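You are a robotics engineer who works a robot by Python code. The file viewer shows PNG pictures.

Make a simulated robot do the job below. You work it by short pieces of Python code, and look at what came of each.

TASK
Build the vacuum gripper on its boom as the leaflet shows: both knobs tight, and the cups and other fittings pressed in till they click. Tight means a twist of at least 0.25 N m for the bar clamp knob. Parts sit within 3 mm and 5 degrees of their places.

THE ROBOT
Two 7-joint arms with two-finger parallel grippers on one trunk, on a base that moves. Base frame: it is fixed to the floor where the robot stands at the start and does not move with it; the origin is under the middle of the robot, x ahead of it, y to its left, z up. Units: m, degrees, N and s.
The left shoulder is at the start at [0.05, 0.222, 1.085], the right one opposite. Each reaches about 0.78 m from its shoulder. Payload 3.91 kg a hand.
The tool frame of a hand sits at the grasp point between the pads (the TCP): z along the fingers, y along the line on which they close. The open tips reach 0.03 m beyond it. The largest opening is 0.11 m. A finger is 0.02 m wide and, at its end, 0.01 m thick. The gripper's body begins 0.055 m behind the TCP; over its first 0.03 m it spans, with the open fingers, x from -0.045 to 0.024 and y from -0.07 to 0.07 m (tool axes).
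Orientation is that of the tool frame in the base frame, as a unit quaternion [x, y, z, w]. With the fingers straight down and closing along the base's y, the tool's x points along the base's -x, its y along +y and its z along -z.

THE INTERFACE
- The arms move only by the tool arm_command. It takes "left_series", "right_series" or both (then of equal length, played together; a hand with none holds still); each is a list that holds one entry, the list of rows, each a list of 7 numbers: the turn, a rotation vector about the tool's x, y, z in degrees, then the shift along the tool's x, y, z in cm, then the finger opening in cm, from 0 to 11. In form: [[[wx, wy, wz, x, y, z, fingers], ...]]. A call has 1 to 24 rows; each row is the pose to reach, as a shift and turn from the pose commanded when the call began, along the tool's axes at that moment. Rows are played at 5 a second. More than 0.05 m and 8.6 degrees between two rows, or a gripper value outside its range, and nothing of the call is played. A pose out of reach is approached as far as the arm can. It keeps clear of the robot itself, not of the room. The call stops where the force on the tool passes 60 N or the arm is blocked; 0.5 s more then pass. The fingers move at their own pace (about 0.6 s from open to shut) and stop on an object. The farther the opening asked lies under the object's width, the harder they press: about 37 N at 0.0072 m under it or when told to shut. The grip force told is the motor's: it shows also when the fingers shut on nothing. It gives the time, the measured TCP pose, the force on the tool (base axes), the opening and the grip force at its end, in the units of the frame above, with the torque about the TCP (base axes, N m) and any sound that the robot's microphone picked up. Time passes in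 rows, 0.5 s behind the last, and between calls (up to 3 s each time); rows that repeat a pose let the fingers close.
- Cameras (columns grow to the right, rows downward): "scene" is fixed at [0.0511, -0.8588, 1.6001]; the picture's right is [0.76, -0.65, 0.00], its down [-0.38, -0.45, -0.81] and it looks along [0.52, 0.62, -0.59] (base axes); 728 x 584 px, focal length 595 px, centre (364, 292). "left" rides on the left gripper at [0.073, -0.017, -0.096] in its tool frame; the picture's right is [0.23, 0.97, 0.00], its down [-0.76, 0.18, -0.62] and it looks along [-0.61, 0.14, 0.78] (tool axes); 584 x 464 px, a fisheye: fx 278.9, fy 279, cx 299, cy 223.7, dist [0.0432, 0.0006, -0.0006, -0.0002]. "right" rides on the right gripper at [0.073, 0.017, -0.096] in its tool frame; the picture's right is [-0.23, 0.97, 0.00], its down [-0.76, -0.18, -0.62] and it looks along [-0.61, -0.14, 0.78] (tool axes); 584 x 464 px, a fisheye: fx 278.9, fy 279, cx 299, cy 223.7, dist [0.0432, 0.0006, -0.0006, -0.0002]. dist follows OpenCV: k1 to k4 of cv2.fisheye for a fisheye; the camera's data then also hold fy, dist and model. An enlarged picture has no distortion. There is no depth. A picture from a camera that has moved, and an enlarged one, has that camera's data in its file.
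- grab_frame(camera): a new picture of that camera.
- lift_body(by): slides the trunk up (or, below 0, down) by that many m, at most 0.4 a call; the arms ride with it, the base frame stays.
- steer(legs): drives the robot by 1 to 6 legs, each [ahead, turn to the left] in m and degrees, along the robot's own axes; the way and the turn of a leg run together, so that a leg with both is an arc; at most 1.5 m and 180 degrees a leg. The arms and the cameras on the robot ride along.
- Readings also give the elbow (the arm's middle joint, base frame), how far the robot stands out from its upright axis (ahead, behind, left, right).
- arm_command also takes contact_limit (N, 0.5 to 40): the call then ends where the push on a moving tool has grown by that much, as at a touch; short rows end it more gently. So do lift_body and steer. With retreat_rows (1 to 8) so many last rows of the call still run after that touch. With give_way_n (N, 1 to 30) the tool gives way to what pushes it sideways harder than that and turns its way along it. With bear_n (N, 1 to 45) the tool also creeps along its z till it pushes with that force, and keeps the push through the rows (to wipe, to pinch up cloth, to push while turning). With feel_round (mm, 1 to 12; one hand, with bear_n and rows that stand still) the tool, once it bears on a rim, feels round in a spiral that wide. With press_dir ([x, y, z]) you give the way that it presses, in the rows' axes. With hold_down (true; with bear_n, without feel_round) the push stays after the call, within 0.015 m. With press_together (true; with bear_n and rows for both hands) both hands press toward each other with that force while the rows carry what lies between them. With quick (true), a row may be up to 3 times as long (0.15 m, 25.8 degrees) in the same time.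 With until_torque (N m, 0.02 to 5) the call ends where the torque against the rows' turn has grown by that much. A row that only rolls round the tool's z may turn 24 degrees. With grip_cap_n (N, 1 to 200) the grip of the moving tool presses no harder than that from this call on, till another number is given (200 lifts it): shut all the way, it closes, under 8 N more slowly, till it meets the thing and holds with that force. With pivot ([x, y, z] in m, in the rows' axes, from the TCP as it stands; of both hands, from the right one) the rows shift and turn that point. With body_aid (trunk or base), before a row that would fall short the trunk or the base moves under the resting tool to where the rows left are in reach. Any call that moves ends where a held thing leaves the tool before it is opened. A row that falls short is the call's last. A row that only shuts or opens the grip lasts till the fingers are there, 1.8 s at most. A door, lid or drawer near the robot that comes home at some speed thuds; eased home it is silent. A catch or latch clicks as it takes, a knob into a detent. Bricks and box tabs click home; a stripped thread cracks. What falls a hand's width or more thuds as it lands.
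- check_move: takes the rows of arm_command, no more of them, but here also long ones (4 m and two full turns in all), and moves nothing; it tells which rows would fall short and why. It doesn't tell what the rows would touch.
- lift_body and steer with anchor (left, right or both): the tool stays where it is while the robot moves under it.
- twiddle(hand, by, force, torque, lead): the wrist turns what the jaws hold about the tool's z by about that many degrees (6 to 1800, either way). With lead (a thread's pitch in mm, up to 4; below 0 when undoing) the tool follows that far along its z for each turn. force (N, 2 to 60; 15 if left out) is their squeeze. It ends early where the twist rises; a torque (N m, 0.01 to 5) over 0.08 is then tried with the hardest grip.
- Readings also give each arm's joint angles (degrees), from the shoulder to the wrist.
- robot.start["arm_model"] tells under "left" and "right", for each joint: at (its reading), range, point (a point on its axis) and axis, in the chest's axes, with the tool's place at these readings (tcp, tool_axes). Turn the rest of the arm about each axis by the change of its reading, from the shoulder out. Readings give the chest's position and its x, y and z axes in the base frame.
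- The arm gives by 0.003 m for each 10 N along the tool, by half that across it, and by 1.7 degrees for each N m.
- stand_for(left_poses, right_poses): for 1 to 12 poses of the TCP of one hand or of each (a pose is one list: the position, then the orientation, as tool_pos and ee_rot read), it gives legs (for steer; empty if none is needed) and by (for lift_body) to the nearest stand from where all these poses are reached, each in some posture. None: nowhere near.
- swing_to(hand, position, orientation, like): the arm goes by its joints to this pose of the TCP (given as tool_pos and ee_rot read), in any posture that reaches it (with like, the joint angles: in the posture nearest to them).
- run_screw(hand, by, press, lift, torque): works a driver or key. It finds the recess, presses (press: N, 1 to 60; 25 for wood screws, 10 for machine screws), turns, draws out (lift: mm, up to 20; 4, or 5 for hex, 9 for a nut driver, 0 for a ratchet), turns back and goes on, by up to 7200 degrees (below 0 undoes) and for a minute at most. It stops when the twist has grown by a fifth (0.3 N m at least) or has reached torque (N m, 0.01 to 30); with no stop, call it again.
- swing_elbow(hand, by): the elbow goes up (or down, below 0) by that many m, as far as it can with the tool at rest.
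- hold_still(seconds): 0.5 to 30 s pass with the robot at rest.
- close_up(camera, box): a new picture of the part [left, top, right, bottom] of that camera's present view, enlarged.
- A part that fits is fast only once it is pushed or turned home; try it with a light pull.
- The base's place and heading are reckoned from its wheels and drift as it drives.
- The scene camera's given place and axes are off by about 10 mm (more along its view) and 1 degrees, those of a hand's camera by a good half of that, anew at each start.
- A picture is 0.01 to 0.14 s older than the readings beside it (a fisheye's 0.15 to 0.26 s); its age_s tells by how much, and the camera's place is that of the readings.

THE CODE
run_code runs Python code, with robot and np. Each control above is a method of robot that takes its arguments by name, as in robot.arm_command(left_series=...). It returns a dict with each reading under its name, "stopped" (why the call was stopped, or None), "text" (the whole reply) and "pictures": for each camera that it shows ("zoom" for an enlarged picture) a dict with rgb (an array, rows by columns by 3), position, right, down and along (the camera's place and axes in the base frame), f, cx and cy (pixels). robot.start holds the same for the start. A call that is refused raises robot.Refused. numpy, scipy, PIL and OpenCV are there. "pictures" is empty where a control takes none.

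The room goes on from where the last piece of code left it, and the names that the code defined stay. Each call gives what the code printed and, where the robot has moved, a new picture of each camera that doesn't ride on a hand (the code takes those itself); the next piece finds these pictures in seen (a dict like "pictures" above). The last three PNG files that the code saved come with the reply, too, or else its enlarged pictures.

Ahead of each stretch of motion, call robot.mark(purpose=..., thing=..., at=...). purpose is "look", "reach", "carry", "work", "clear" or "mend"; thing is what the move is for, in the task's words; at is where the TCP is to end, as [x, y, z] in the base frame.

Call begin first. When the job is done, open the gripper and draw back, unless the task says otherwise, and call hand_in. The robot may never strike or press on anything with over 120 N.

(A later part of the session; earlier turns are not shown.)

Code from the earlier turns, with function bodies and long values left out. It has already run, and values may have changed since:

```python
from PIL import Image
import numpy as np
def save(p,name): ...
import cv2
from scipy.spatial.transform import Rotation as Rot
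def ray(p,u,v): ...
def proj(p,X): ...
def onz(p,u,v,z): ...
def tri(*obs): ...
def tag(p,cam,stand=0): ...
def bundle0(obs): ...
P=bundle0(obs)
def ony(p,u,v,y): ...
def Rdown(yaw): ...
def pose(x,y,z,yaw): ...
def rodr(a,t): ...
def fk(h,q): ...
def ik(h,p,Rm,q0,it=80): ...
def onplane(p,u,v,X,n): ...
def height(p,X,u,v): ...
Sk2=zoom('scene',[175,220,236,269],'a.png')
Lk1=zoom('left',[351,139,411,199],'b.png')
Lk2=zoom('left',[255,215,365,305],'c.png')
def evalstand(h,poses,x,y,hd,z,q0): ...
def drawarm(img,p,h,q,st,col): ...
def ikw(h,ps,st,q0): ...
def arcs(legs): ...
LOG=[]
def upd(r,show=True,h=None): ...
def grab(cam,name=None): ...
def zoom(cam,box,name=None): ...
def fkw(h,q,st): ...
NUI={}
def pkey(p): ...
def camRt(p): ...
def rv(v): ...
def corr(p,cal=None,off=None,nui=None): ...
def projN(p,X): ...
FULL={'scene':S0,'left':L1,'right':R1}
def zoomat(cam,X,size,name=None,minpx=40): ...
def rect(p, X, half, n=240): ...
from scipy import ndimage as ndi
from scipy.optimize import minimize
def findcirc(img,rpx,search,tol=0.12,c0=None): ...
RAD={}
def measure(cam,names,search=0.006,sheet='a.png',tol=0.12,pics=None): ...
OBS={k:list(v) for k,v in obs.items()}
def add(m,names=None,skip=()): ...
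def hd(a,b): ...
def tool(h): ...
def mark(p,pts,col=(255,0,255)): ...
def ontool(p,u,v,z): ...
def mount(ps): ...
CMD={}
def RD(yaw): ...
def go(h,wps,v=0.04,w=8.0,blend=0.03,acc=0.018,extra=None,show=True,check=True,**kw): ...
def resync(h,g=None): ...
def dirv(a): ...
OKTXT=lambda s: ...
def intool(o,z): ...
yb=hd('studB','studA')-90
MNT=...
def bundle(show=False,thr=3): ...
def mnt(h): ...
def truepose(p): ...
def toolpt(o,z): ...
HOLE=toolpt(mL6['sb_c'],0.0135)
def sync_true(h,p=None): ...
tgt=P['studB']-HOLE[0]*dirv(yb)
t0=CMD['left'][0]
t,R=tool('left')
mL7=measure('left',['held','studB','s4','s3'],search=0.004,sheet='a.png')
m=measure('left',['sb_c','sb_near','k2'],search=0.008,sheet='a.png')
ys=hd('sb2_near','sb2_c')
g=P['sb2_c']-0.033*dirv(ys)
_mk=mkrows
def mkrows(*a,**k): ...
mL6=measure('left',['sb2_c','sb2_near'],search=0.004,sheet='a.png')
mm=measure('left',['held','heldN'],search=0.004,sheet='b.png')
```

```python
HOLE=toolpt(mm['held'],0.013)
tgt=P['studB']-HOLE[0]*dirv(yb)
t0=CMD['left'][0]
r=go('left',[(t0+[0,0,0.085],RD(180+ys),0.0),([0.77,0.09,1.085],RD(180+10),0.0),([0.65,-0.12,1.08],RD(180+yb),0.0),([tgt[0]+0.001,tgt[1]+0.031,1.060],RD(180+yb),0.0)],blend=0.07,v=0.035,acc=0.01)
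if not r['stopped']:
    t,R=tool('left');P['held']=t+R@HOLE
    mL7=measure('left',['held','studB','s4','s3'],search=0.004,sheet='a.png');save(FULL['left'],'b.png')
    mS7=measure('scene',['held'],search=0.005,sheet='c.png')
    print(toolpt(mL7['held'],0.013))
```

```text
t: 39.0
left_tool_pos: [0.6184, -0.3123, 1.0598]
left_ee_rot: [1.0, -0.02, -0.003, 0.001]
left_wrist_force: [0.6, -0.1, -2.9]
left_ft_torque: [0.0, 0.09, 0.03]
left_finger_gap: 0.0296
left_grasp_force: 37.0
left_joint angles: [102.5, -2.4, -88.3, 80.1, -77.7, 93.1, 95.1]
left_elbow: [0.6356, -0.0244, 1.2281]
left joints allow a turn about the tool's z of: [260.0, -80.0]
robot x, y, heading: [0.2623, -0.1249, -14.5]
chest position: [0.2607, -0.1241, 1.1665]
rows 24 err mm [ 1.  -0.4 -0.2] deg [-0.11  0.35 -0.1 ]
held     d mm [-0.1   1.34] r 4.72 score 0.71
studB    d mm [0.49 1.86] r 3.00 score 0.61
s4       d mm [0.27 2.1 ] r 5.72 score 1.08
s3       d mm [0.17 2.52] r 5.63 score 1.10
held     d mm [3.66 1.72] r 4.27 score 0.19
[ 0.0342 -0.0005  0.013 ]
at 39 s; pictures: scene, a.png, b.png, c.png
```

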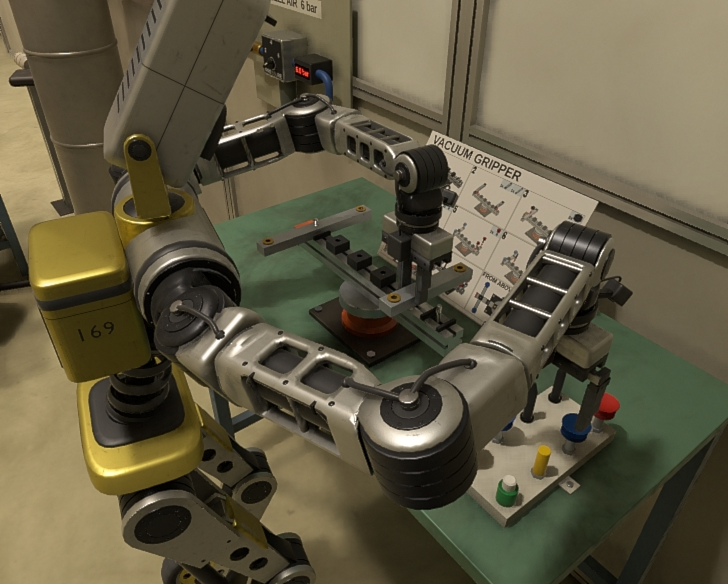

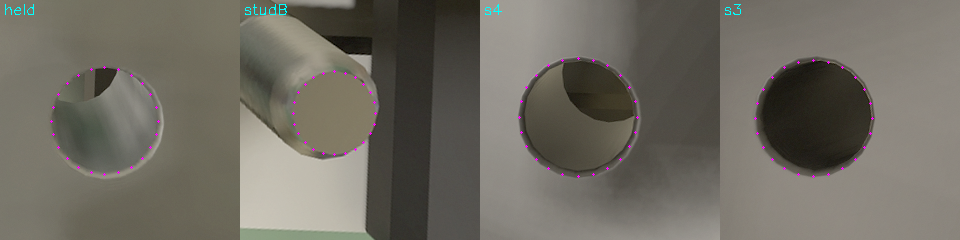

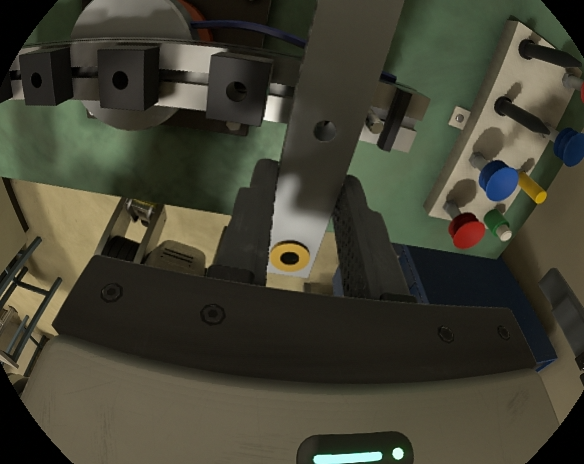

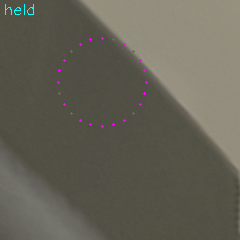

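```python
m=measure('left',['s2','red1','blue1'],search=0.004,sheet='a.png');add(m)
add(mL7,skip=['held']);bundle(['studB'])
HOLE=toolpt(mL7['held'],0.013)
tt,RR=truepose(FULL['left']);d=P['studB']-(tt+RR@HOLE);print(tt,d)
d[2]+=0.018+0.004
t,R,g_=CMD['left']
r=go('left',[(t+d,R,g_)],v=0.02,acc=0.012)
m=measure('left',['s4','s3','red1','blue1'],search=0.004,sheet='b.png');add(m);bundle(['studB'])
tt,RR=truepose(FULL['left']);d=P['studB']-(tt+RR@(HOLE+[0,0,0.018]));print(tt,d)
p=zoomat('scene',P['studB'],0.06,'c.png')
```

```text
s2       d mm [0.38 2.43] r 5.25 score 1.15
red1     d mm [0.45 1.39] r 21.03 score 1.18
blue1    d mm [0.56 1.46] r 21.03 score 1.30
rms 0.55 outliers []
scene [-1.1 -2.  -3.7  3.2  6.2 -3.7] +- [1.8 2.  2.  1.9 2.  2. ]
left [-3.   2.3 -0.1 -2.2 -5.9 10.8] +- [0.2 1.  1.4 1.1 0.9 0.9]
right [-0.6  1.   8.3 -6.6 -3.3  5.1] +- [0.3 1.  1.4 1.9 1.6 1.2]
tip [ 9.9939 56.9032 26.5267] off {0: array([ 0.5,  9.6, 14.9]), 1: array([0., 0., 0.])} nui max 2.7
studB    [ 0.6506 -0.3439  1.0209] [0.4 0.4 1.7] 4
[ 0.618  -0.3126  1.0595] [-0.0014 -0.0303 -0.0255]
t: 40.1
left_tool_pos: [0.6163, -0.3421, 1.0561]
left_ee_rot: [1.0, -0.019, -0.003, 0.0]
left_wrist_force: [-0.5, -0.4, -3.2]
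left_ft_torque: [-0.01, 0.12, -0.01]
left_finger_gap: 0.0296
left_grasp_force: 37.4
left_joint angles: [102.0, -8.9, -88.9, 71.5, -78.2, 93.0, 92.8]
left_elbow: [0.6235, -0.055, 1.2261]
left joints allow a turn about the tool's z of: [260.0, -80.0]
robot x, y, heading: [0.2623, -0.1249, -14.5]
chest position: [0.2607, -0.1242, 1.1665]
rows 4 err mm [ 0.3  0.1 -0.4] deg [0.01 0.34 0.01]
s4       d mm [ 0.02 -3.87] r 5.65 score 1.14
s3       d mm [ 0.3  -4.72] r 5.17 score 1.03
red1     d mm [ 0.08 -3.1 ] r 20.94 score 1.16
blue1    d mm [-0.09 -3.07] r 20.92 score 1.34
rms 0.54 outliers []
scene [-0.8 -1.8 -4.   3.3  6.  -3.8] +- [1.8 2.  2.  1.9 2.  2. ]
left [-3.   2.3 -0.2 -1.9 -6.  10.5] +- [0.2 1.  1.4 1.1 0.9 0.9]
right [-0.5  1.   8.2 -6.5 -3.4  5. ] +- [0.3 1.  1.4 1.9 1.6 1.2]
tip [ 9.9992 56.9382 26.5453] off {0: array([ 0.3,  9.4, 14.8]), 1: array([0., 0., 0.])} nui max 3.4
studB    [ 0.6506 -0.3442  1.0208] [0.4 0.4 1.7] 4
[ 0.6161 -0.3415  1.0561] [ 0.0005 -0.0018 -0.0041]
at 40 s; pictures: scene, a.png, b.png, c.png
```

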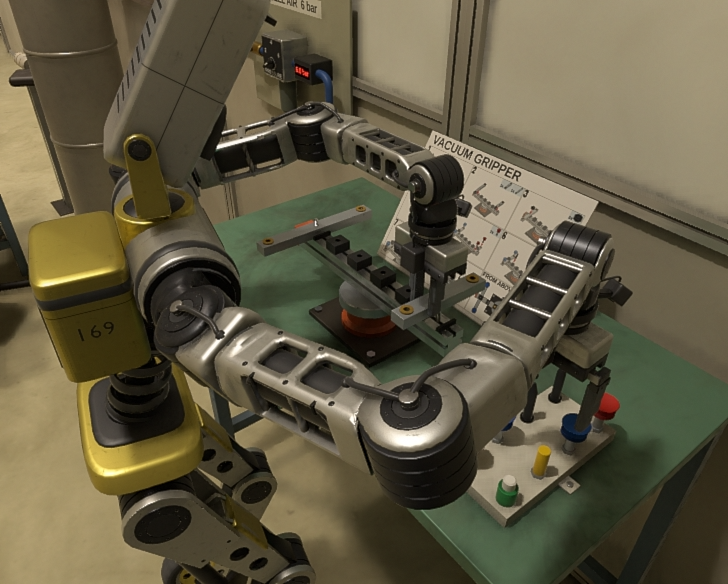

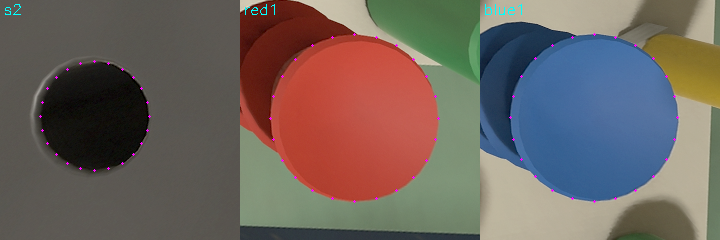

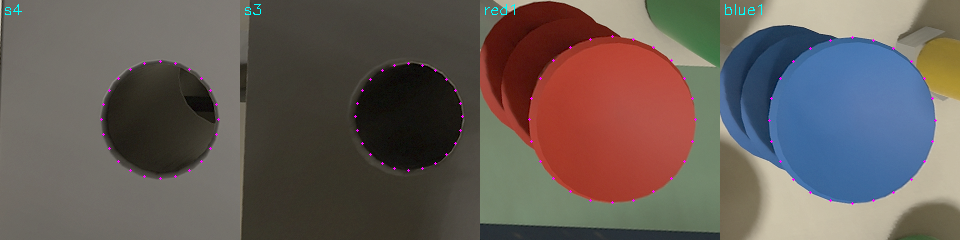

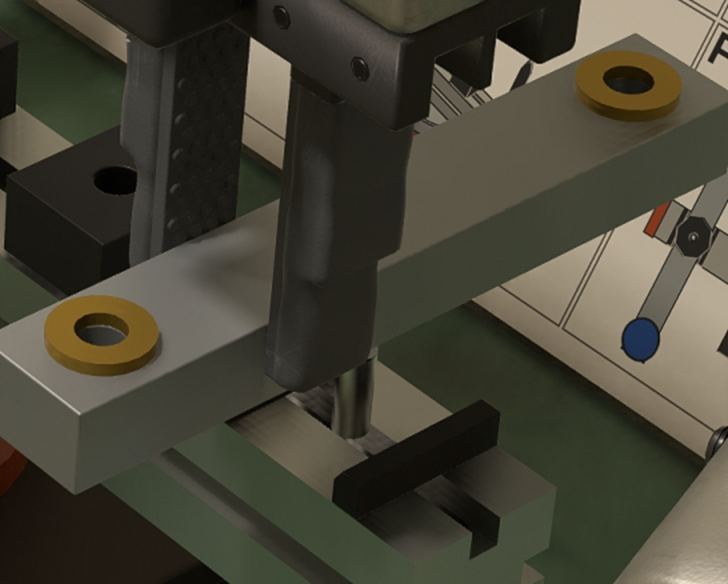

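```python
print([pkey(o[0]) for o in m.values()],pkey(FULL['left']))
m=measure('left',['s4','s3','red1','blue1'],search=0.004,sheet=None);print([pkey(o[0]) for o in m.values()],pkey(FULL['left']))
add(m);bundle(['studB'])
tt,RR=truepose(FULL['left']);d=P['studB']-(tt+RR@(HOLE+[0,0,0.018]));print(tt,d,NUI[pkey(FULL['left'])]*1000)
P['heldN']=tt+RR@(HOLE+[-0.0722,0,-0.003]);P['heldF']=tt+RR@(HOLE+[0.0722,0,-0.003])
ms=measure('scene',['heldN','heldF'],search=0.004,sheet='a.png')
for k,v in NUI.items(): print(k[:2],np.array(k[2:]),(v*1000).round(2))
```

```text
[('left', 1, np.float64(0.69), np.float64(-0.3303), np.float64(1.1506)), ('left', 1, np.float64(0.69), np.float64(-0.3303), np.float64(1.1506)), ('left', 1, np.float64(0.69), np.float64(-0.3303), np.float64(1.1506)), ('left', 1, np.float64(0.69), np.float64(-0.3303), np.float64(1.1506))] ('left', 1, np.float64(0.69), np.float64(-0.3303), np.float64(1.1506))
s4       d mm [-0.06 -0.  ] r 5.71 score 1.13
s3       d mm [ 0.05 -0.07] r 5.23 score 1.07
red1     d mm [-0.05 -0.11] r 21.02 score 1.19
blue1    d mm [0.03 0.09] r 20.94 score 1.30
[('left', 1, np.float64(0.69), np.float64(-0.3303), np.float64(1.1506)), ('left', 1, np.float64(0.69), np.float64(-0.3303), np.float64(1.1506)), ('left', 1, np.float64(0.69), np.float64(-0.3303), np.float64(1.1506)), ('left', 1, np.float64(0.69), np.float64(-0.3303), np.float64(1.1506))] ('left', 1, np.float64(0.69), np.float64(-0.3303), np.float64(1.1506))
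rms 0.55 outliers []
scene [-0.7 -1.8 -4.   3.2  6.  -3.8] +- [1.8 2.  2.  1.9 2.  2. ]
left [-3.   2.3 -0.2 -1.8 -6.  10.5] +- [0.2 1.  1.4 1.1 0.9 0.9]
right [-0.5  1.   8.2 -6.5 -3.3  5. ] +- [0.3 1.  1.4 1.9 1.6 1.2]
tip [ 9.9982 56.9332 26.5473] off {0: array([ 0.3,  9.4, 14.8]), 1: array([0., 0., 0.])} nui max 3.4
studB    [ 0.6506 -0.3442  1.0208] [0.4 0.4 1.7] 4
[ 0.6161 -0.3415  1.0561] [ 0.0005 -0.0019 -0.0041] [-2.7515  0.1239 -1.0464  0.6586 -1.1969 -1.1594]
heldN    d mm [-0.03 -3.12] r 10.94 score 0.90
heldF    d mm [-0.63 -3.31] r 10.93 score 0.77
('left', 0) [0.3432 0.081  1.3449] [-0.9   0.14 -0.29  0.33 -1.03 -0.18]
('left', 1) [ 0.6134 -0.1318  1.4261] [-0.73 -0.18 -0.12 -0.57 -0.19  0.86]
('right', 0) [ 0.2842 -0.2827  1.3277] [ 0.82  0.18 -0.73 -0.36  0.61 -0.63]
('right', 1) [ 0.4665 -0.4673  1.4086] [-0.63  0.55  0.23 -0.34 -0.46  0.31]
('scene', 0) [ 0.0511 -0.8588  1.6001] [-0.01 -0.03 -0.02  0.07  0.13 -0.08]
('left', 1) [0.8942 0.3048 1.0756] [ 0.24  0.55  1.38  0.   -0.11  0.98]
('right', 1) [ 0.6538 -0.6068  1.1658] [-0.36 -0.2   0.25  0.16 -0.4   0.19]
('left', 1) [0.7048 0.0662 1.1584] [-2.01 -0.41 -1.1   0.34  0.7  -0.27]
('left', 1) [0.9047 0.292  0.9948] [ 0.2  -0.7   0.19 -0.19  0.06 -0.86]
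('left', 1) [0.7031 0.0284 1.1535] [-0.75 -1.07  0.26  0.38 -0.12 -0.51]
('left', 1) [0.7041 0.0315 1.1165] [ 0.57  0.47  0.72 -0.15 -0.2  -0.14]
('left', 1) [0.9551 0.1879 1.0253] [-0.09  1.76 -0.53 -0.95  0.32 -0.59]
('left', 1) [0.9208 0.1665 1.1152] [ 0.3  -1.75 -0.1   1.17  0.24  0.36]
('left', 1) [ 0.6922 -0.2968  1.1553] [ 1.88  0.24  0.89 -0.6  -0.01  0.98]
('left', 1) [ 0.69   -0.3303  1.1506] [-2.75  0.12 -1.05  0.66 -1.2  -1.16]
at 40 s; pictures: a.png
```

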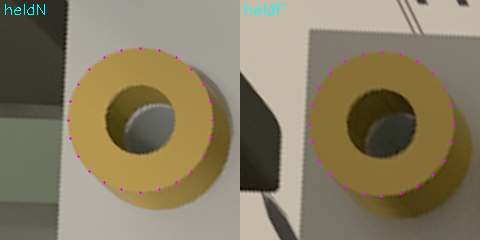

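```python
def drop(key):
    for k in OBS: OBS[k]=[o for o in OBS[k] if pkey(o[0])!=key]
print(FULL['left']['age_s'],FULL['scene']['age_s'])
r=upd(robot.hold_still(seconds=0.7),h='left')
m=measure('left',['s4','s3','red1','blue1'],search=0.004,sheet=None);print(pkey(FULL['left']))
add(m);bundle(['studB'])
tt,RR=truepose(FULL['left']);d=P['studB']-(tt+RR@(HOLE+[0,0,0.018]));print(tt,d,NUI[pkey(FULL['left'])]*1000)
P['heldN']=tt+RR@(HOLE+[-0.0722,0,-0.003]);P['heldF']=tt+RR@(HOLE+[0.0722,0,-0.003])
ms=measure('scene',['heldN','heldF'],search=0.004,sheet='a.png')
```

```text
0.229 0.072
t: 40.8
left_tool_pos: [0.6162, -0.342, 1.0562]
left_ee_rot: [1.0, -0.019, -0.003, 0.001]
left_wrist_force: [-0.1, -0.4, -2.2]
left_mean force: [-0.09, 0.0, -2.58]
left_ft_torque: [0.02, 0.1, 0.01]
left_finger_gap: 0.0296
left_grasp_force: 36.7
left_joint angles: [102.0, -8.8, -88.9, 71.6, -78.2, 92.9, 92.9]
left_elbow: [0.6231, -0.0552, 1.2259]
robot x, y, heading: [0.2623, -0.1249, -14.5]
chest position: [0.2607, -0.1242, 1.1665]
s4       d mm [-0.47 -0.18] r 5.73 score 1.14
s3       d mm [-0.25 -0.23] r 5.23 score 1.07
red1     d mm [-0.98 -0.69] r 21.04 score 1.17
blue1    d mm [-0.76 -0.7 ] r 21.03 score 1.29
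('left', 1, np.float64(0.6899), np.float64(-0.3301), np.float64(1.1507))
rms 0.54 outliers []
scene [-0.7 -1.9 -4.   3.1  6.  -3.8] +- [1.8 2.  2.  1.9 2.  2. ]
left [-3.   2.4 -0.2 -1.7 -6.  10.4] +- [0.2 1.  1.4 1.1 0.8 0.8]
right [-0.5  1.   8.2 -6.6 -3.4  5. ] +- [0.3 1.  1.4 1.9 1.6 1.2]
tip [10.0005 56.9487 26.5631] off {0: array([ 0.3,  9.4, 14.7]), 1: array([0., 0., 0.])} nui max 3.4
studB    [ 0.6505 -0.3443  1.0209] [0.4 0.4 1.7] 4
[ 0.6163 -0.3442  1.0551] [ 0.0003  0.0008 -0.0031] [-0.0948 -0.3546 -0.0484  0.5159 -0.062  -0.8797]
heldN    d mm [0.56 0.36] r 10.96 score 0.90
heldF    d mm [0.17 0.01] r 10.95 score 0.77
at 41 s; pictures: scene, a.png
```

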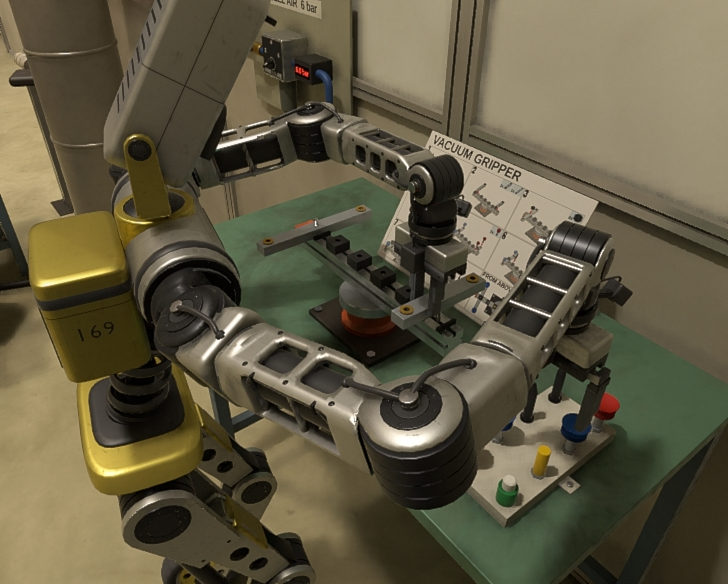

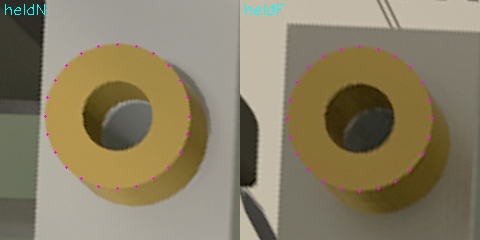

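```python
drop(('left', 1, 0.69, -0.3303, 1.1506))
t,R,g_=CMD['left']
r=go('left',[(t+[0.0001,0.0006,-0.002],R,g_),(t+[0.0001,0.0006,-0.040],R,g_)],v=0.004,acc=0.003,blend=0.001,contact_limit=7)
p=zoomat('scene',P['studB'],0.06,'a.png');FULL['left']=grab('left','b.png')
```

```text
t: 44.0
left_tool_pos: [0.6163, -0.3429, 1.0192]
left_ee_rot: [1.0, -0.02, 0.0, 0.001]
left_wrist_force: [0.0, -0.5, -2.1]
left_ft_torque: [0.02, 0.08, 0.0]
left_finger_gap: 0.0296
left_grasp_force: 37.4
left_joint angles: [98.8, -8.4, -91.8, 73.5, -80.8, 89.4, 93.8]
left_elbow: [0.6272, -0.054, 1.2092]
left joints allow a turn about the tool's z of: [260.0, -80.0]
robot x, y, heading: [0.2623, -0.1249, -14.5]
chest position: [0.2606, -0.1241, 1.1664]
stopped in row 12 (left hand): the force on the tool changed by as much as was asked; the commanded pose now lies on the row's line, as far along as the tool got
at 44 s; pictures: scene, a.png, b.png
```

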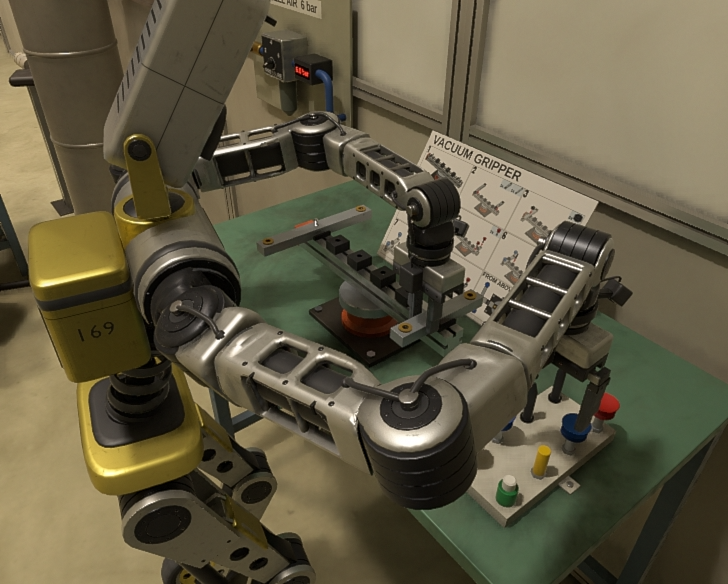

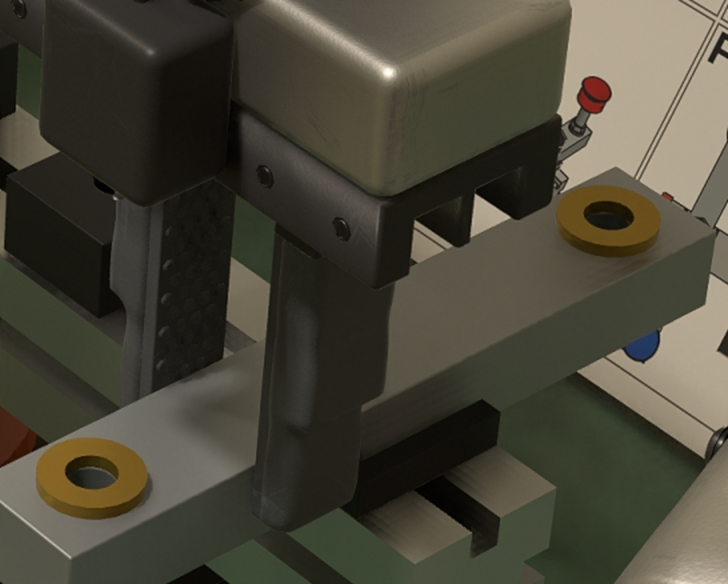

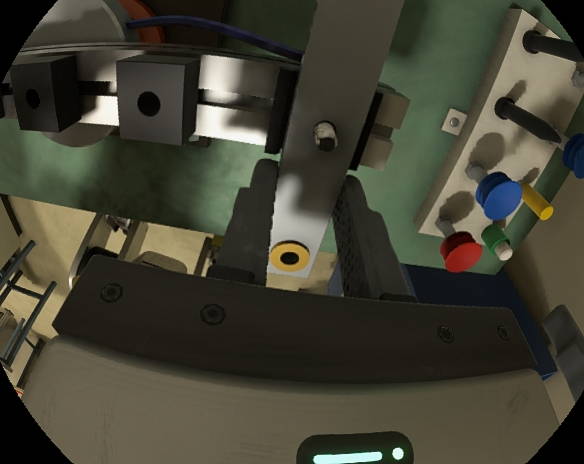

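```python
def octfit(p,X,af=0.040,search=0.003,name=None):
    half=0.03;n=400;im=rect(p,X,half,n);k=2*half/n
    g=np.sqrt(im.astype(float)+4);gx=ndi.gaussian_filter(g,(1.5,1.5,0),order=(0,1,0));gy=ndi.gaussian_filter(g,(1.5,1.5,0),order=(1,0,0))
    def pts(x):
        an=np.repeat(np.radians(x[3])+np.arange(8)*np.pi/4,9);s=np.tile(np.linspace(-.35,.35,9),8)
        nx,ny=np.cos(an),np.sin(an);wx=x[0]+x[2]*(nx-s*ny);wy=x[1]+x[2]*(ny+s*nx)
        return (n-1)/2-wy/1000/k,(n-1)/2-wx/1000/k,-ny,-nx
    def f(x):
        u,v,nu,nv=pts(x)
        return -np.sqrt(np.linalg.norm([ndi.map_coordinates(gx[...,c],[v,u],order=1)*nu+ndi.map_coordinates(gy[...,c],[v,u],order=1)*nv for c in range(3)],axis=0)).mean()
    c=min(([a,b,r_,t] for a in (-1,0,1) for b in (-1,0,1) for r_ in (18,19,20,21) for t in range(-22,23,3)),key=f)
    m=minimize(f,np.array(c,float),method='Nelder-Mead',options=dict(initial_simplex=np.vstack([c,np.array(c)+np.diag([.4,.4,.4,2])])))
    t=np.clip((im/255.)**0.6*270,0,255).astype(np.uint8).copy()
    for u,v in zip(*pts(m.x)[:2]): cv2.circle(t,(int(round(u)),int(round(v))),1,(255,0,255),-1)
    return m.x,t
a,t1=octfit(Lk1,P['k1']);b,t2=octfit(Lk2,P['k2']);c,t3=octfit(Sk2,P['k1']);print(a,b,c)
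Image.fromarray(np.hstack([t1,t2,t3])).save('a.png')
cc=corr(Sk2);X=onz(cc,343,311,P['k1'][2]);print('body height',height(cc,X,351,372))
```

```text
Traceback (most recent call last):
  File "code41", line 17, in <module>
    a,t1=octfit(Lk1,P['k1']);b,t2=octfit(Lk2,P['k2']);c,t3=octfit(Sk2,P['k1']);print(a,b,c)
         ~~~~~~^^^^^^^^^^^^^
  File "code41", line 3, in octfit
    half=0.03;n=400;im=rect(p,X,half,n);k=2*half/n
                       ~~~~^^^^^^^^^^^^
  File "code17", line 36, in rect
    W=np.stack([X[0]-V,X[1]-U,np.full_like(U,X[2])],-1);uv=projN(corr(p),W).astype(np.float32)
                                                                 ~~~~^^^
  File "code17", line 15, in corr
    c=cal[p['cam']]+nui.get(pkey(p),0);R,t=camRt(p)
          ~^^^^^^^
KeyError: 'cam'
at 44 s; pictures: none, as the robot has not moved
```

```python
tag(Lk1,'left');tag(Lk2,'left')
a,t1=octfit(Lk1,P['k1']);b,t2=octfit(Lk2,P['k2']);c,t3=octfit(Sk2,P['k1']);print(a,b,c)
Image.fromarray(np.hstack([t1,t2,t3])).save('a.png')
cc=corr(Sk2);X=onz(cc,343,311,P['k1'][2]);print('body height',height(cc,X,351,372))
```

```text
[ -0.0438   0.3972  19.3955 -13.8274] [-0.1361  0.1712 19.4216 19.6877] [ -0.6333  -0.7696  19.4522 -13.9676]
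body height (np.float64(-0.0137), np.float64(2.7))
at 44 s; pictures: a.png
```

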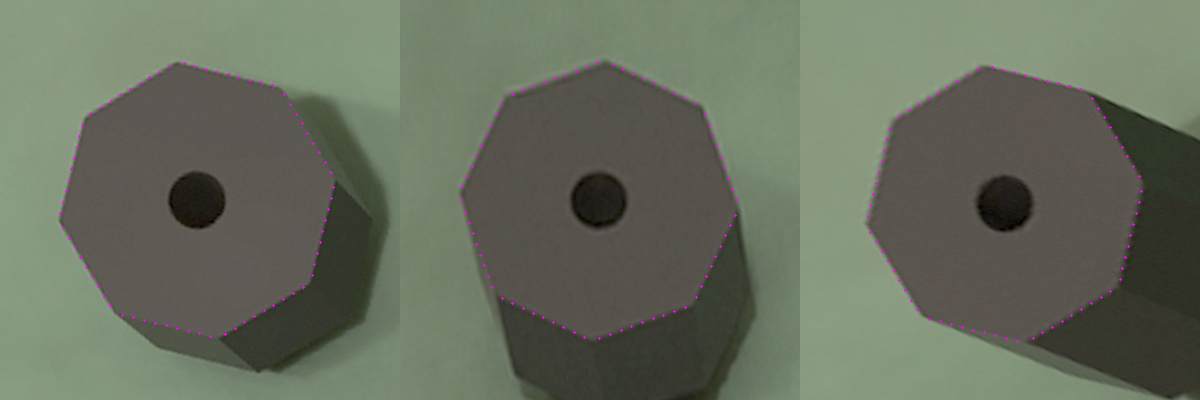

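```python
def mkrows(h,wps,v=0.04,w=8.0,blend=0.03,acc=0.018):
    t0,R0,g0=CMD[h]
    pts=[(t0,R0,g0)]+[(np.array(a,float),b,c) for a,b,c in wps]
    L=[0]
    for a,b in zip(pts[:-1],pts[1:]):
        L.append(L[-1]+max(np.linalg.norm(b[0]-a[0]),np.degrees(Rot.from_matrix(a[1].T@b[1]).magnitude())/w*v,1e-4))
    L=np.array(L);V=np.array([np.r_[np.degrees(Rot.from_matrix(R0.T@p[1]).as_rotvec()),100*R0.T@(p[0]-t0),100*p[2]] for p in pts])
    def at(s):
        for i in range(1,len(L)-1):
            b=min(blend[i-1] if hasattr(blend,'__len__') else blend,0.5*(L[i]-L[i-1]) if i>1 else 0.9*L[1],0.5*(L[i+1]-L[i]) if i<len(L)-2 else 0.9*(L[-1]-L[-2]))
            if abs(s-L[i])<b:
                A=V[i]+(V[i-1]-V[i])*b/(L[i]-L[i-1]);B=V[i]+(V[i+1]-V[i])*b/(L[i+1]-L[i]);u=(s-L[i]+b)/(2*b)
                return (1-u)**2*A+2*u*(1-u)*V[i]+u*u*B
        return np.array([np.interp(s,L,V[:,k]) for k in range(7)])
    n=1
    while True:
        i=np.arange(n);st=np.minimum(np.minimum((i+0.7)*acc,(n-i-0.4)*acc*0.7),v)
        if EASE[0]: st=np.r_[st,0.12*acc,0.008*acc]
        if st.sum()>=L[-1]: break
        n+=1
    ss=np.cumsum(st)/st.sum()*L[-1]
    rows=[[float(x) for x in at(s)] for s in ss]
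    return [r[:6]+[round(r[6],2)] for r in rows],pts[-1]
EASE=[False]
def go(h,wps,v=0.04,w=8.0,blend=0.03,acc=0.015,extra=None,pre=None,show=True,check=True,ease=False,**kw):
    EASE[0]=ease
    old=CMD[h]
    if pre is not None: CMD[h]=(old[0],old[1],pre)
    rows,end=mkrows(h,wps,v,w,blend,acc);CMD[h]=old
    if pre is not None: rows=[[0,0,0,0,0,0,round(100*pre,2)]]+rows
    for g in (extra or []): rows.append(rows[-1][:6]+[round(100*g,2)]);end=(end[0],end[1],g)
    assert len(rows)<=24,len(rows)
    if check:
        c=robot.check_move(**{h+'_series':[rows]})
        if check=='only': print(len(rows),c['text']);return c
        if not OKTXT(c['text']): print(c['text']);raise RuntimeError('reach')
    r=robot.arm_command(**{h+'_series':[rows]},**kw);upd(r,False)
    CMD[h]=end
    if r['stopped'] or any(k in kw for k in ('bear_n','give_way_n')): resync(h,end[2])
    if show: brief(r,h)
    return r
def brief(r,h):
    keep=[l for l in r['text'].split('\n') if not l.startswith(('right' if h=='left' else 'left','stands out','chest','trunk','robot x',h+'_elbow',h+' joints'))]
    print(' | '.join(l.replace(h+'_','') for l in keep))
def campose(h):
    p=grab(h);Rc,tc=camRt(p);Rm,tm=MNT[h];R=Rc@Rm.T;return tc-R@tm,R
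def resync(h,g=None):
    t,R=tool(h);t2,R2=campose(h);CMD[h]=((t+t2)/2,Rot.from_matrix([R,R2]).mean().as_matrix(),CMD[h][2] if g is None else g)
resync('left')
t,R,g_=CMD['left']
robot.mark(purpose='clear',thing='short bar',at=list(t+[0,0,0.04]))
r=go('left',[(t+[0,0,0.04],R,0.05)],pre=0.05)
g=P['k2']+[0,0,0.0115];yk=180+19.7
robot.mark(purpose='reach',thing='knob',at=list(g))
r=go('left',[([0.63,-0.28,1.085],R,0.055),([0.72,0.05,1.085],RD(yk-5),0.06),(g+[0,0,0.12],RD(yk),0.06),(g+[0,0,0.03],RD(yk),0.06)],blend=0.06,v=0.046,ease=True)
m=measure('left',['k2'],search=0.004,sheet='a.png');save(FULL['left'],'b.png');print(truepose(FULL['left'])[0],CMD['left'][0])
```

```text
t: 45.6 | tool_pos: [0.6156, -0.3424, 1.0595] | ee_rot: [1.0, -0.02, -0.001, 0.001] | wrist_force: [0.6, 0.1, 0.0] | ft_torque: [0.01, -0.02, 0.01] | finger_gap: 0.0503 | grasp_force: 0.1 | joint angles: [102.6, -8.7, -88.6, 71.8, -78.0, 93.2, 93.1]
t: 49.7 | tool_pos: [0.7693, 0.1665, 0.9298] | ee_rot: [0.985, 0.172, 0.002, -0.002] | wrist_force: [0.3, 0.1, 1.0] | ft_torque: [-0.02, -0.02, -0.02] | finger_gap: 0.0584 | grasp_force: 0.0 | joint angles: [86.8, 74.0, -94.8, 97.6, -92.2, 82.4, 57.9]
k2       d mm [-0.89 -0.17] r 4.34 score 1.40
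[0.7677 0.1652 0.9303] [0.7702 0.1654 0.9288]
at 50 s; pictures: scene, a.png, b.png
```

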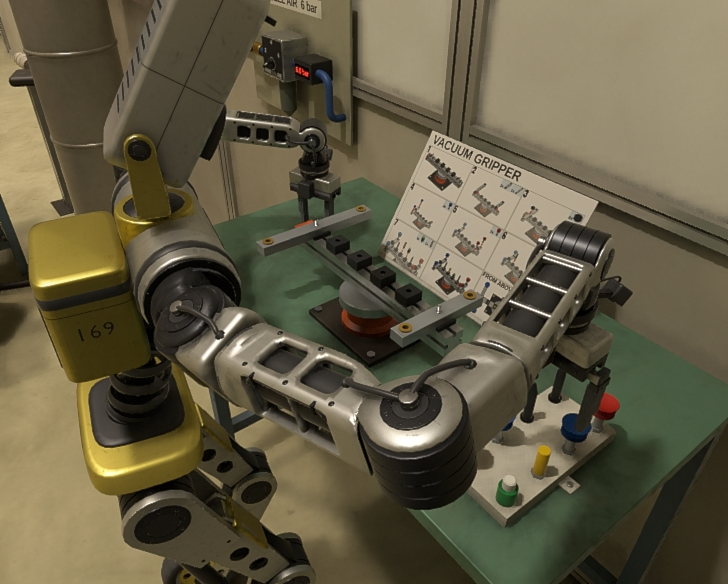

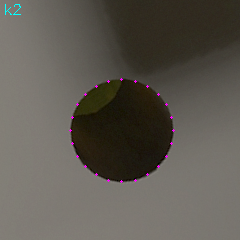

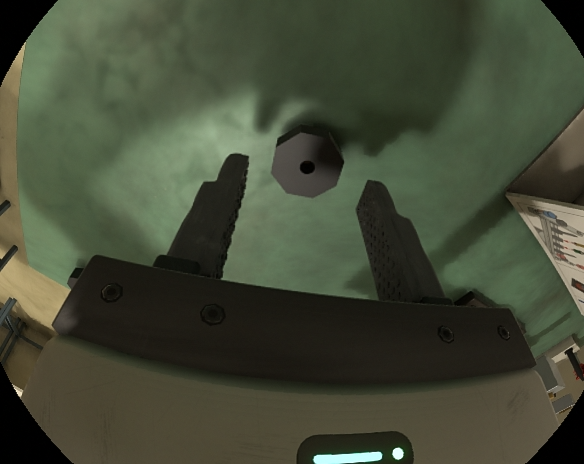

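```python
def knob_in_tool(X,name='a.png'):
    FULL['left']=grab('left');p=zoomat('left',X,0.035);X=np.array(X,float)
    for it in range(2):
        a,t=octfit(p,X);c=corr(p)['position'];W=X+[a[0]/1000,a[1]/1000,0];X=c+(W-c)*19.40/a[2]
    Image.fromarray(t).save(name)
    tt,RR=truepose(p);print('knob',X,'angle',a[3].round(1),'in tool',(RR.T@(X-tt)*1000).round(2));return X,RR.T@(X-tt),RR
X,kt,RR=knob_in_tool(onz(corr(m['k2'][0]),*m['k2'][1:],P['k2'][2]))
t,R,g_=CMD['left']
r=go('left',[(t+RR@(kt-[0,0,0.0115]),R,0.056)],acc=0.012,extra=[0.0])
t,R=tool('left');X,kt,RR=knob_in_tool(t+R@[0,0,0.0115],'b.png')
```

```text
knob [0.7697 0.1655 0.8882] angle 19.7 in tool [ 1.74  0.61 42.15]
t: 51.8 | tool_pos: [0.7699, 0.1667, 0.8979] | ee_rot: [0.985, 0.172, 0.002, -0.003] | wrist_force: [-0.1, 0.0, -0.2] | ft_torque: [-0.04, -0.01, 0.0] | finger_gap: 0.0378 | grasp_force: 36.8 | joint angles: [83.2, 72.8, -96.0, 96.0, -93.7, 77.9, 57.7]
knob [0.7691 0.1663 0.8879] angle 20.6 in tool [ 0.36 -0.67 10.98]
at 52 s; pictures: scene, a.png, b.png
```

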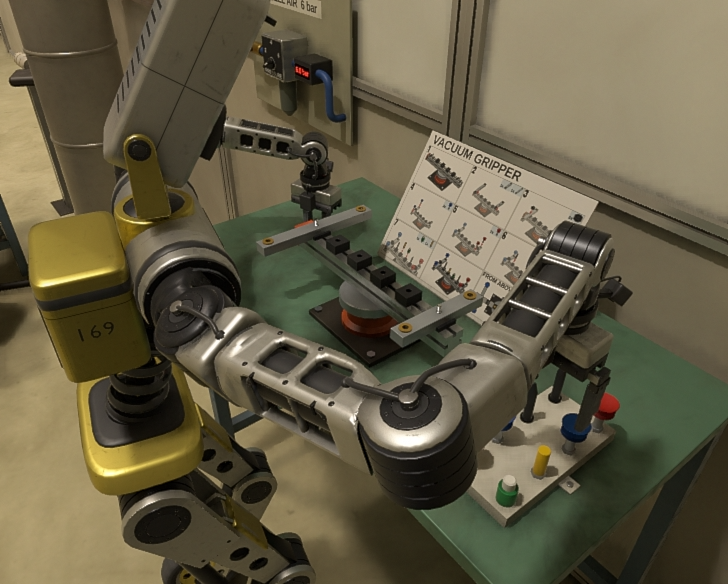

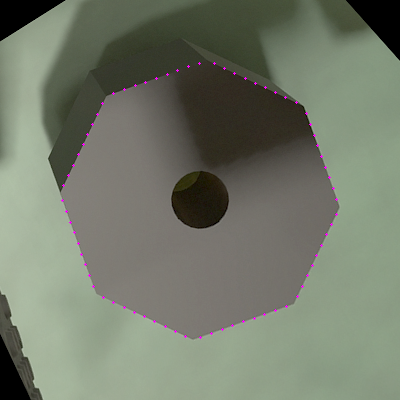

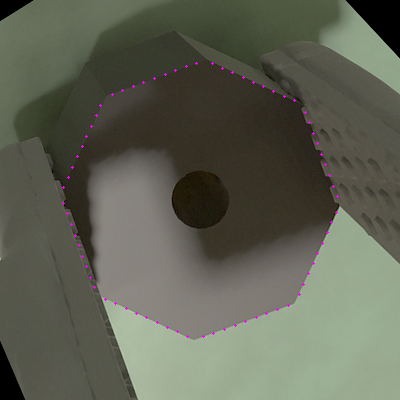

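```python
KT=kt.copy();resync('left')
t,R,g_=CMD['left'];Rk=RD(178)
tgt=P['studA']-Rk@(KT+[0,0,0.020])
robot.mark(purpose='carry',thing='knob',at=list(tgt))
r=go('left',[(t+[0,0,0.11],R,0.0),(tgt+[0.02,0.03,0.03],Rk,0.0),(tgt+[0,0,0.006],Rk,0.0)],blend=[0.06,0.02],v=0.035,acc=0.011,ease=True)
if not r['stopped']:
    m=measure('left',['s1','s2','k1'],search=0.004,sheet='a.png');save(FULL['left'],'b.png');add(m);bundle(['studA'])
    t,R=tool('left');X,kt,RR=knob_in_tool(t+R@KT,'d.png');print('to go',(P['studA']-(X+RR@[0,0,0.02]))*1000)
    p=zoomat('scene',P['studA'],0.06,'c.png')
```

```text
t: 54.9 | tool_pos: [0.6658, 0.0152, 1.0595] | ee_rot: [1.0, -0.015, 0.0, 0.002] | wrist_force: [0.2, 0.1, 0.0] | ft_torque: [0.04, -0.02, -0.04] | finger_gap: 0.0378 | grasp_force: 36.8 | joint angles: [102.6, 62.0, -86.8, 122.0, -77.2, 98.7, 73.9]
s1       d mm [2.17 1.03] r 5.42 score 1.09
s2       d mm [2.22 1.67] r 5.25 score 1.11
k1       d mm [2.39 0.86] r 4.27 score 1.34
rms 0.54 outliers []
scene [-0.9 -1.8 -3.7  3.2  6.1 -3.7] +- [1.8 2.  2.  1.9 2.  2. ]
left [-3.   2.3 -0.  -1.9 -5.9 10.7] +- [0.2 1.  1.4 1.1 0.9 0.8]
right [-0.5  1.1  8.4 -6.4 -3.6  5.1] +- [0.3 1.  1.4 1.9 1.6 1.2]
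tip [ 9.9849 56.8577 26.4894] off {0: array([ 0.5,  9.6, 14.6]), 1: array([0., 0., 0.])} nui max 2.6
studA    [0.6641 0.016  1.0209] [0.4 0.4 1.7] 5
knob [0.6647 0.0175 1.0493] angle -1.6 in tool [ 0.55 -0.72 10.62]
to go [-0.5408 -1.3649 -8.4285]
at 55 s; pictures: scene, b.png, d.png, c.png
```

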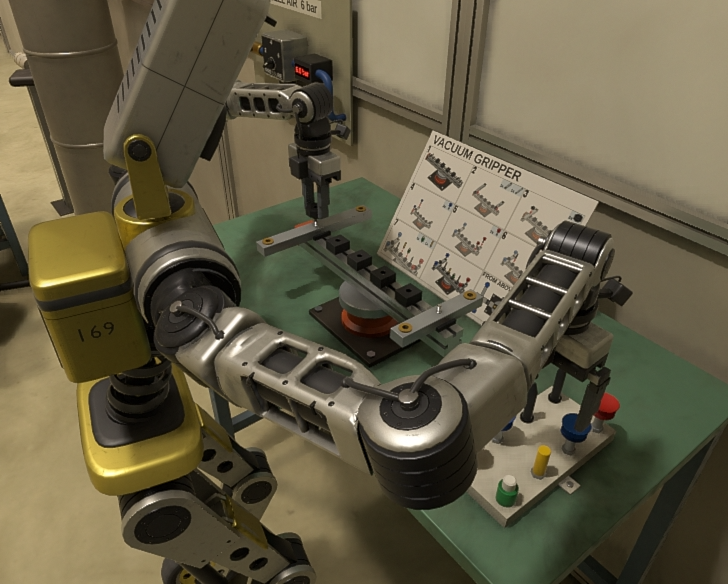

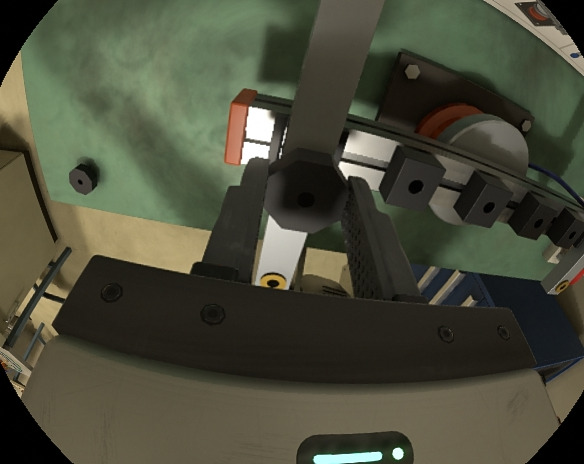

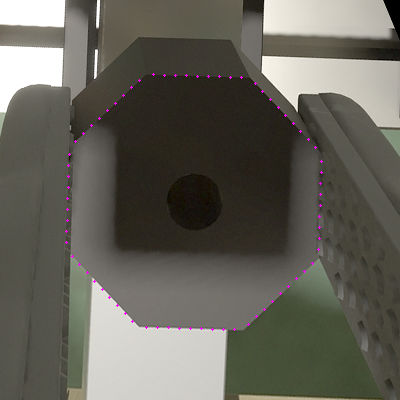

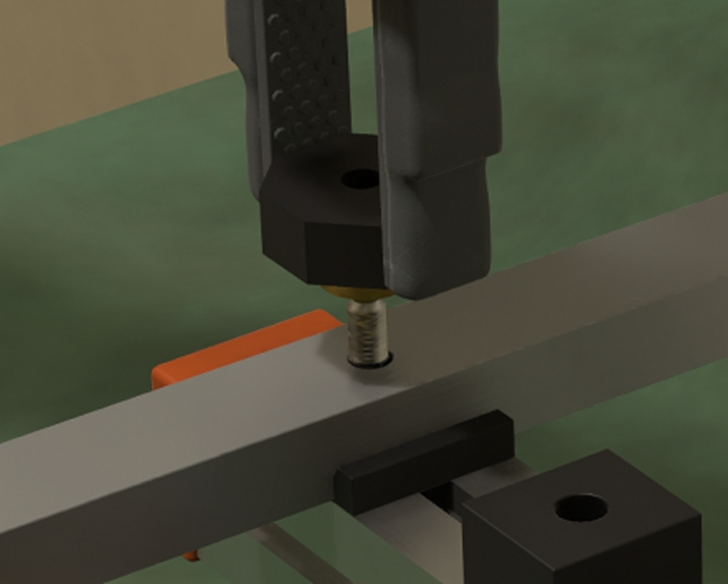

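```python
KT=(KT+kt)/2
t2,R2=campose('left');print('cam reading',t2+R2@KT,'picture',X,'tool reading',tool('left')[0]+R2@KT,'cmd',CMD['left'][0]+R2@KT)
P['held']=t2+R2@KT;RAD['held']=0.0043
ms=measure('scene',['held'],search=0.004,sheet='a.png')
o,d=ray(corr(ms['held'][0]),*ms['held'][1:])
for nm,Y in (('cam',t2+R2@KT),('pic',X),('tool',tool('left')[0]+R2@KT)):
    e=(o-Y)-d*((o-Y)@d);print(nm,(e*1000).round(2))
```

```text
cam reading [0.6662 0.0179 1.0485] picture [0.6647 0.0175 1.0493] tool reading [0.6663 0.0158 1.0487] cmd [0.664  0.0159 1.0471]
held     d mm [-2.78 -3.67] r 4.12 score 0.64
cam [-0.73 -0.7  -1.89]
pic [ 0.07 -1.35 -2.05]
tool [-1.56  0.21 -1.37]
at 55 s; pictures: a.png
```

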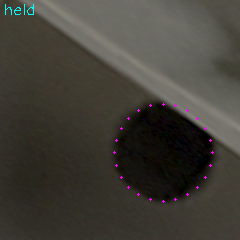

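```python
drop(pkey(FULL['left']))
r=upd(robot.hold_still(seconds=0.5),False);brief(r,'left')
m=measure('left',['s1','s2','k1'],search=0.004,sheet=None);add(m);bundle(['studA'])
t,R=tool('left');X,kt,RR=knob_in_tool(t+R@KT,'d.png');print('to go',(P['studA']-(X+RR@[0,0,0.02]))*1000)
t2,R2=campose('left');print('cam reading',t2+R2@KT,'picture',X,'tool reading',tool('left')[0]+R2@KT,'cmd',CMD['left'][0]+R2@KT)
P['held']=X
ms=measure('scene',['held'],search=0.004,sheet='a.png');ml=measure('left',['held'],search=0.002,sheet='b.png')
print(tri((corr(ms['held'][0]),*ms['held'][1:]),(corr(ml['held'][0]),*ml['held'][1:])))
```

```text
t: 55.4 | tool_pos: [0.6659, 0.0153, 1.0596] | ee_rot: [1.0, -0.015, 0.0, 0.002] | wrist_force: [0.9, 0.3, -0.1] | mean force: [0.02, 0.04, -0.81] | ft_torque: [0.01, 0.02, -0.01] | finger_gap: 0.0378 | grasp_force: 36.7 | joint angles: [102.6, 62.1, -86.8, 122.0, -77.2, 98.8, 73.8]
s1       d mm [0.47 0.85] r 5.48 score 1.06
s2       d mm [0.5  0.66] r 5.27 score 1.08
k1       d mm [0.59 2.94] r 4.28 score 1.37
rms 0.54 outliers []
scene [-0.9 -1.9 -3.8  3.3  6.1 -3.7] +- [1.8 2.  2.  1.9 2.  2. ]
left [-3.   2.3 -0.1 -1.9 -5.8 10.7] +- [0.2 1.  1.4 1.1 0.9 0.8]
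right [-0.5  1.1  8.3 -6.5 -3.5  5.1] +- [0.3 1.  1.4 1.9 1.6 1.2]
tip [ 9.9901 56.8865 26.5164] off {0: array([ 0.5,  9.7, 14.5]), 1: array([0., 0., 0.])} nui max 2.7
studA    [0.6641 0.0161 1.021 ] [0.4 0.4 1.7] 5
knob [0.6687 0.0169 1.0522] angle -2.3 in tool [ 3.96 -0.91  6.56]
to go [ -4.6018  -0.7353 -11.1862]
cam reading [0.6662 0.018  1.0487] picture [0.6687 0.0169 1.0522] tool reading [0.6664 0.0159 1.0488] cmd [0.664  0.0159 1.0471]
held     d mm [0.86 3.84] r 3.92 score 0.23
held     d mm [-0.74  0.46] r 4.16 score 0.72
(array([0.6683, 0.018 , 1.0535]), [0.6, 0.6])
at 55 s; pictures: scene, d.png, a.png, b.png
```

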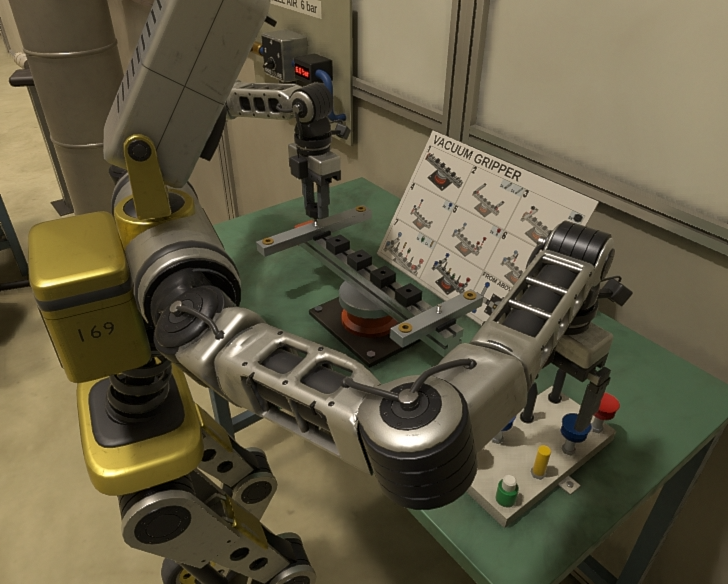

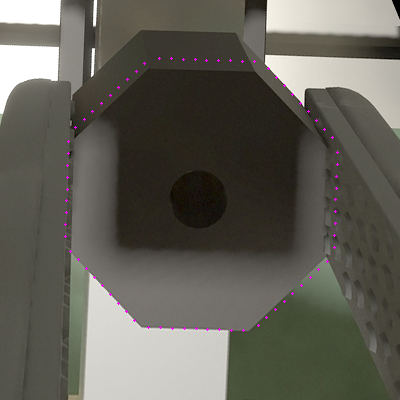

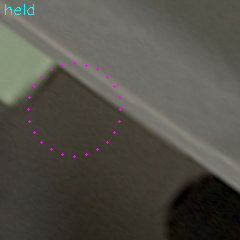

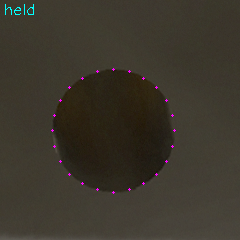

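```python
tt,RR=truepose(FULL['left']);P['held']=tt+RR@KT;print(P['held'],NUI[pkey(FULL['left'])]*1000)
ms=measure('scene',['held'],search=0.005,sheet='a.png');ml=measure('left',['held'],search=0.002,sheet='b.png')
X,e=tri((corr(ms['held'][0]),*ms['held'][1:]),(corr(ml['held'][0]),*ml['held'][1:]));print(X,e,RR.T@(X-tt))
print('to go',(P['studA']-(X+RR@[0,0,0.02]))*1000)
ms=measure('scene',['s1','s2'],search=0.002,sheet=None)
p=zoomat('scene',P['studA']+[0,0,0.01],0.035)
an=np.linspace(0,2*np.pi,16,endpoint=False);oc=np.radians(22.5-2)+np.arange(8)*np.pi/4
Y=P['held']
Image.fromarray(mark(p,[Y+[0.021*np.cos(a),0.021*np.sin(a),z] for a in oc for z in (0,-0.014)]+[Y,P['studA'],P['studA']-[0,0,0.016]])).save('c.png')
```

```text
[0.6652 0.0168 1.048 ] [ 0.6458  0.4014  1.3331 -0.7549  2.0936 -0.1508]
held     d mm [-0.77 -1.19] r 4.14 score 0.68
held     d mm [ 0.01 -0.12] r 4.32 score 0.67
[0.6649 0.0165 1.0475] [0.1, 0.1] [ 0.0002 -0.0004  0.0113]
to go [-0.8373 -0.3297 -6.432 ]
s1       d mm [ 0.26 -0.09] r 5.16 score 0.81
s2       d mm [ 0.22 -0.15] r 5.17 score 0.84
at 55 s; pictures: a.png, b.png, c.png
```

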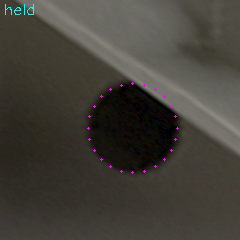

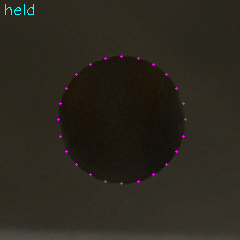

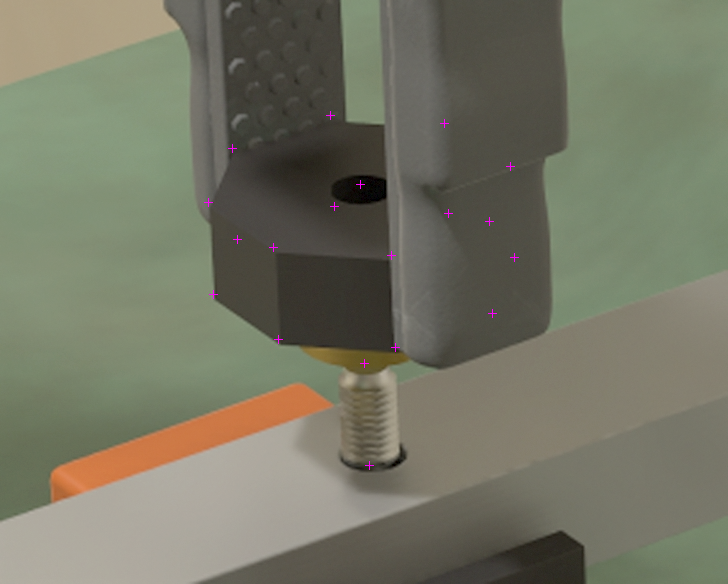

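```python
KT=RR.T@(X-tt)
t,R,g_=CMD['left']
r=go('left',[(t+[-0.0008,-0.0003,-0.003],R,g_),(t+[-0.0008,-0.0003,-0.018],R,g_)],v=0.002,acc=0.002,blend=0.001,contact_limit=5)
t2,R2=campose('left');print(t2,'knob bottom vs stud tip',(t2+R2@(KT+[0,0,0.02])-P['studA'])*1000)
p=zoomat('scene',P['studA']+[0,0,0.01],0.035,'a.png')
```

```text
t: 58.0 | tool_pos: [0.6644, 0.0153, 1.0458] | ee_rot: [1.0, -0.014, 0.0, 0.002] | wrist_force: [-0.9, 0.7, 0.8] | ft_torque: [-0.06, 0.0, -0.02] | finger_gap: 0.0378 | grasp_force: 36.8 | joint angles: [100.8, 62.4, -87.5, 122.9, -79.0, 97.2, 74.1] | stopped in row 10 (left hand): the force on the tool changed by as much as was asked; the commanded pose now lies on the row's line, as far along as the tool got
[0.6635 0.0164 1.0452] knob bottom vs stud tip [-0.3816  0.6494 -7.1002]
at 58 s; pictures: scene, a.png
```

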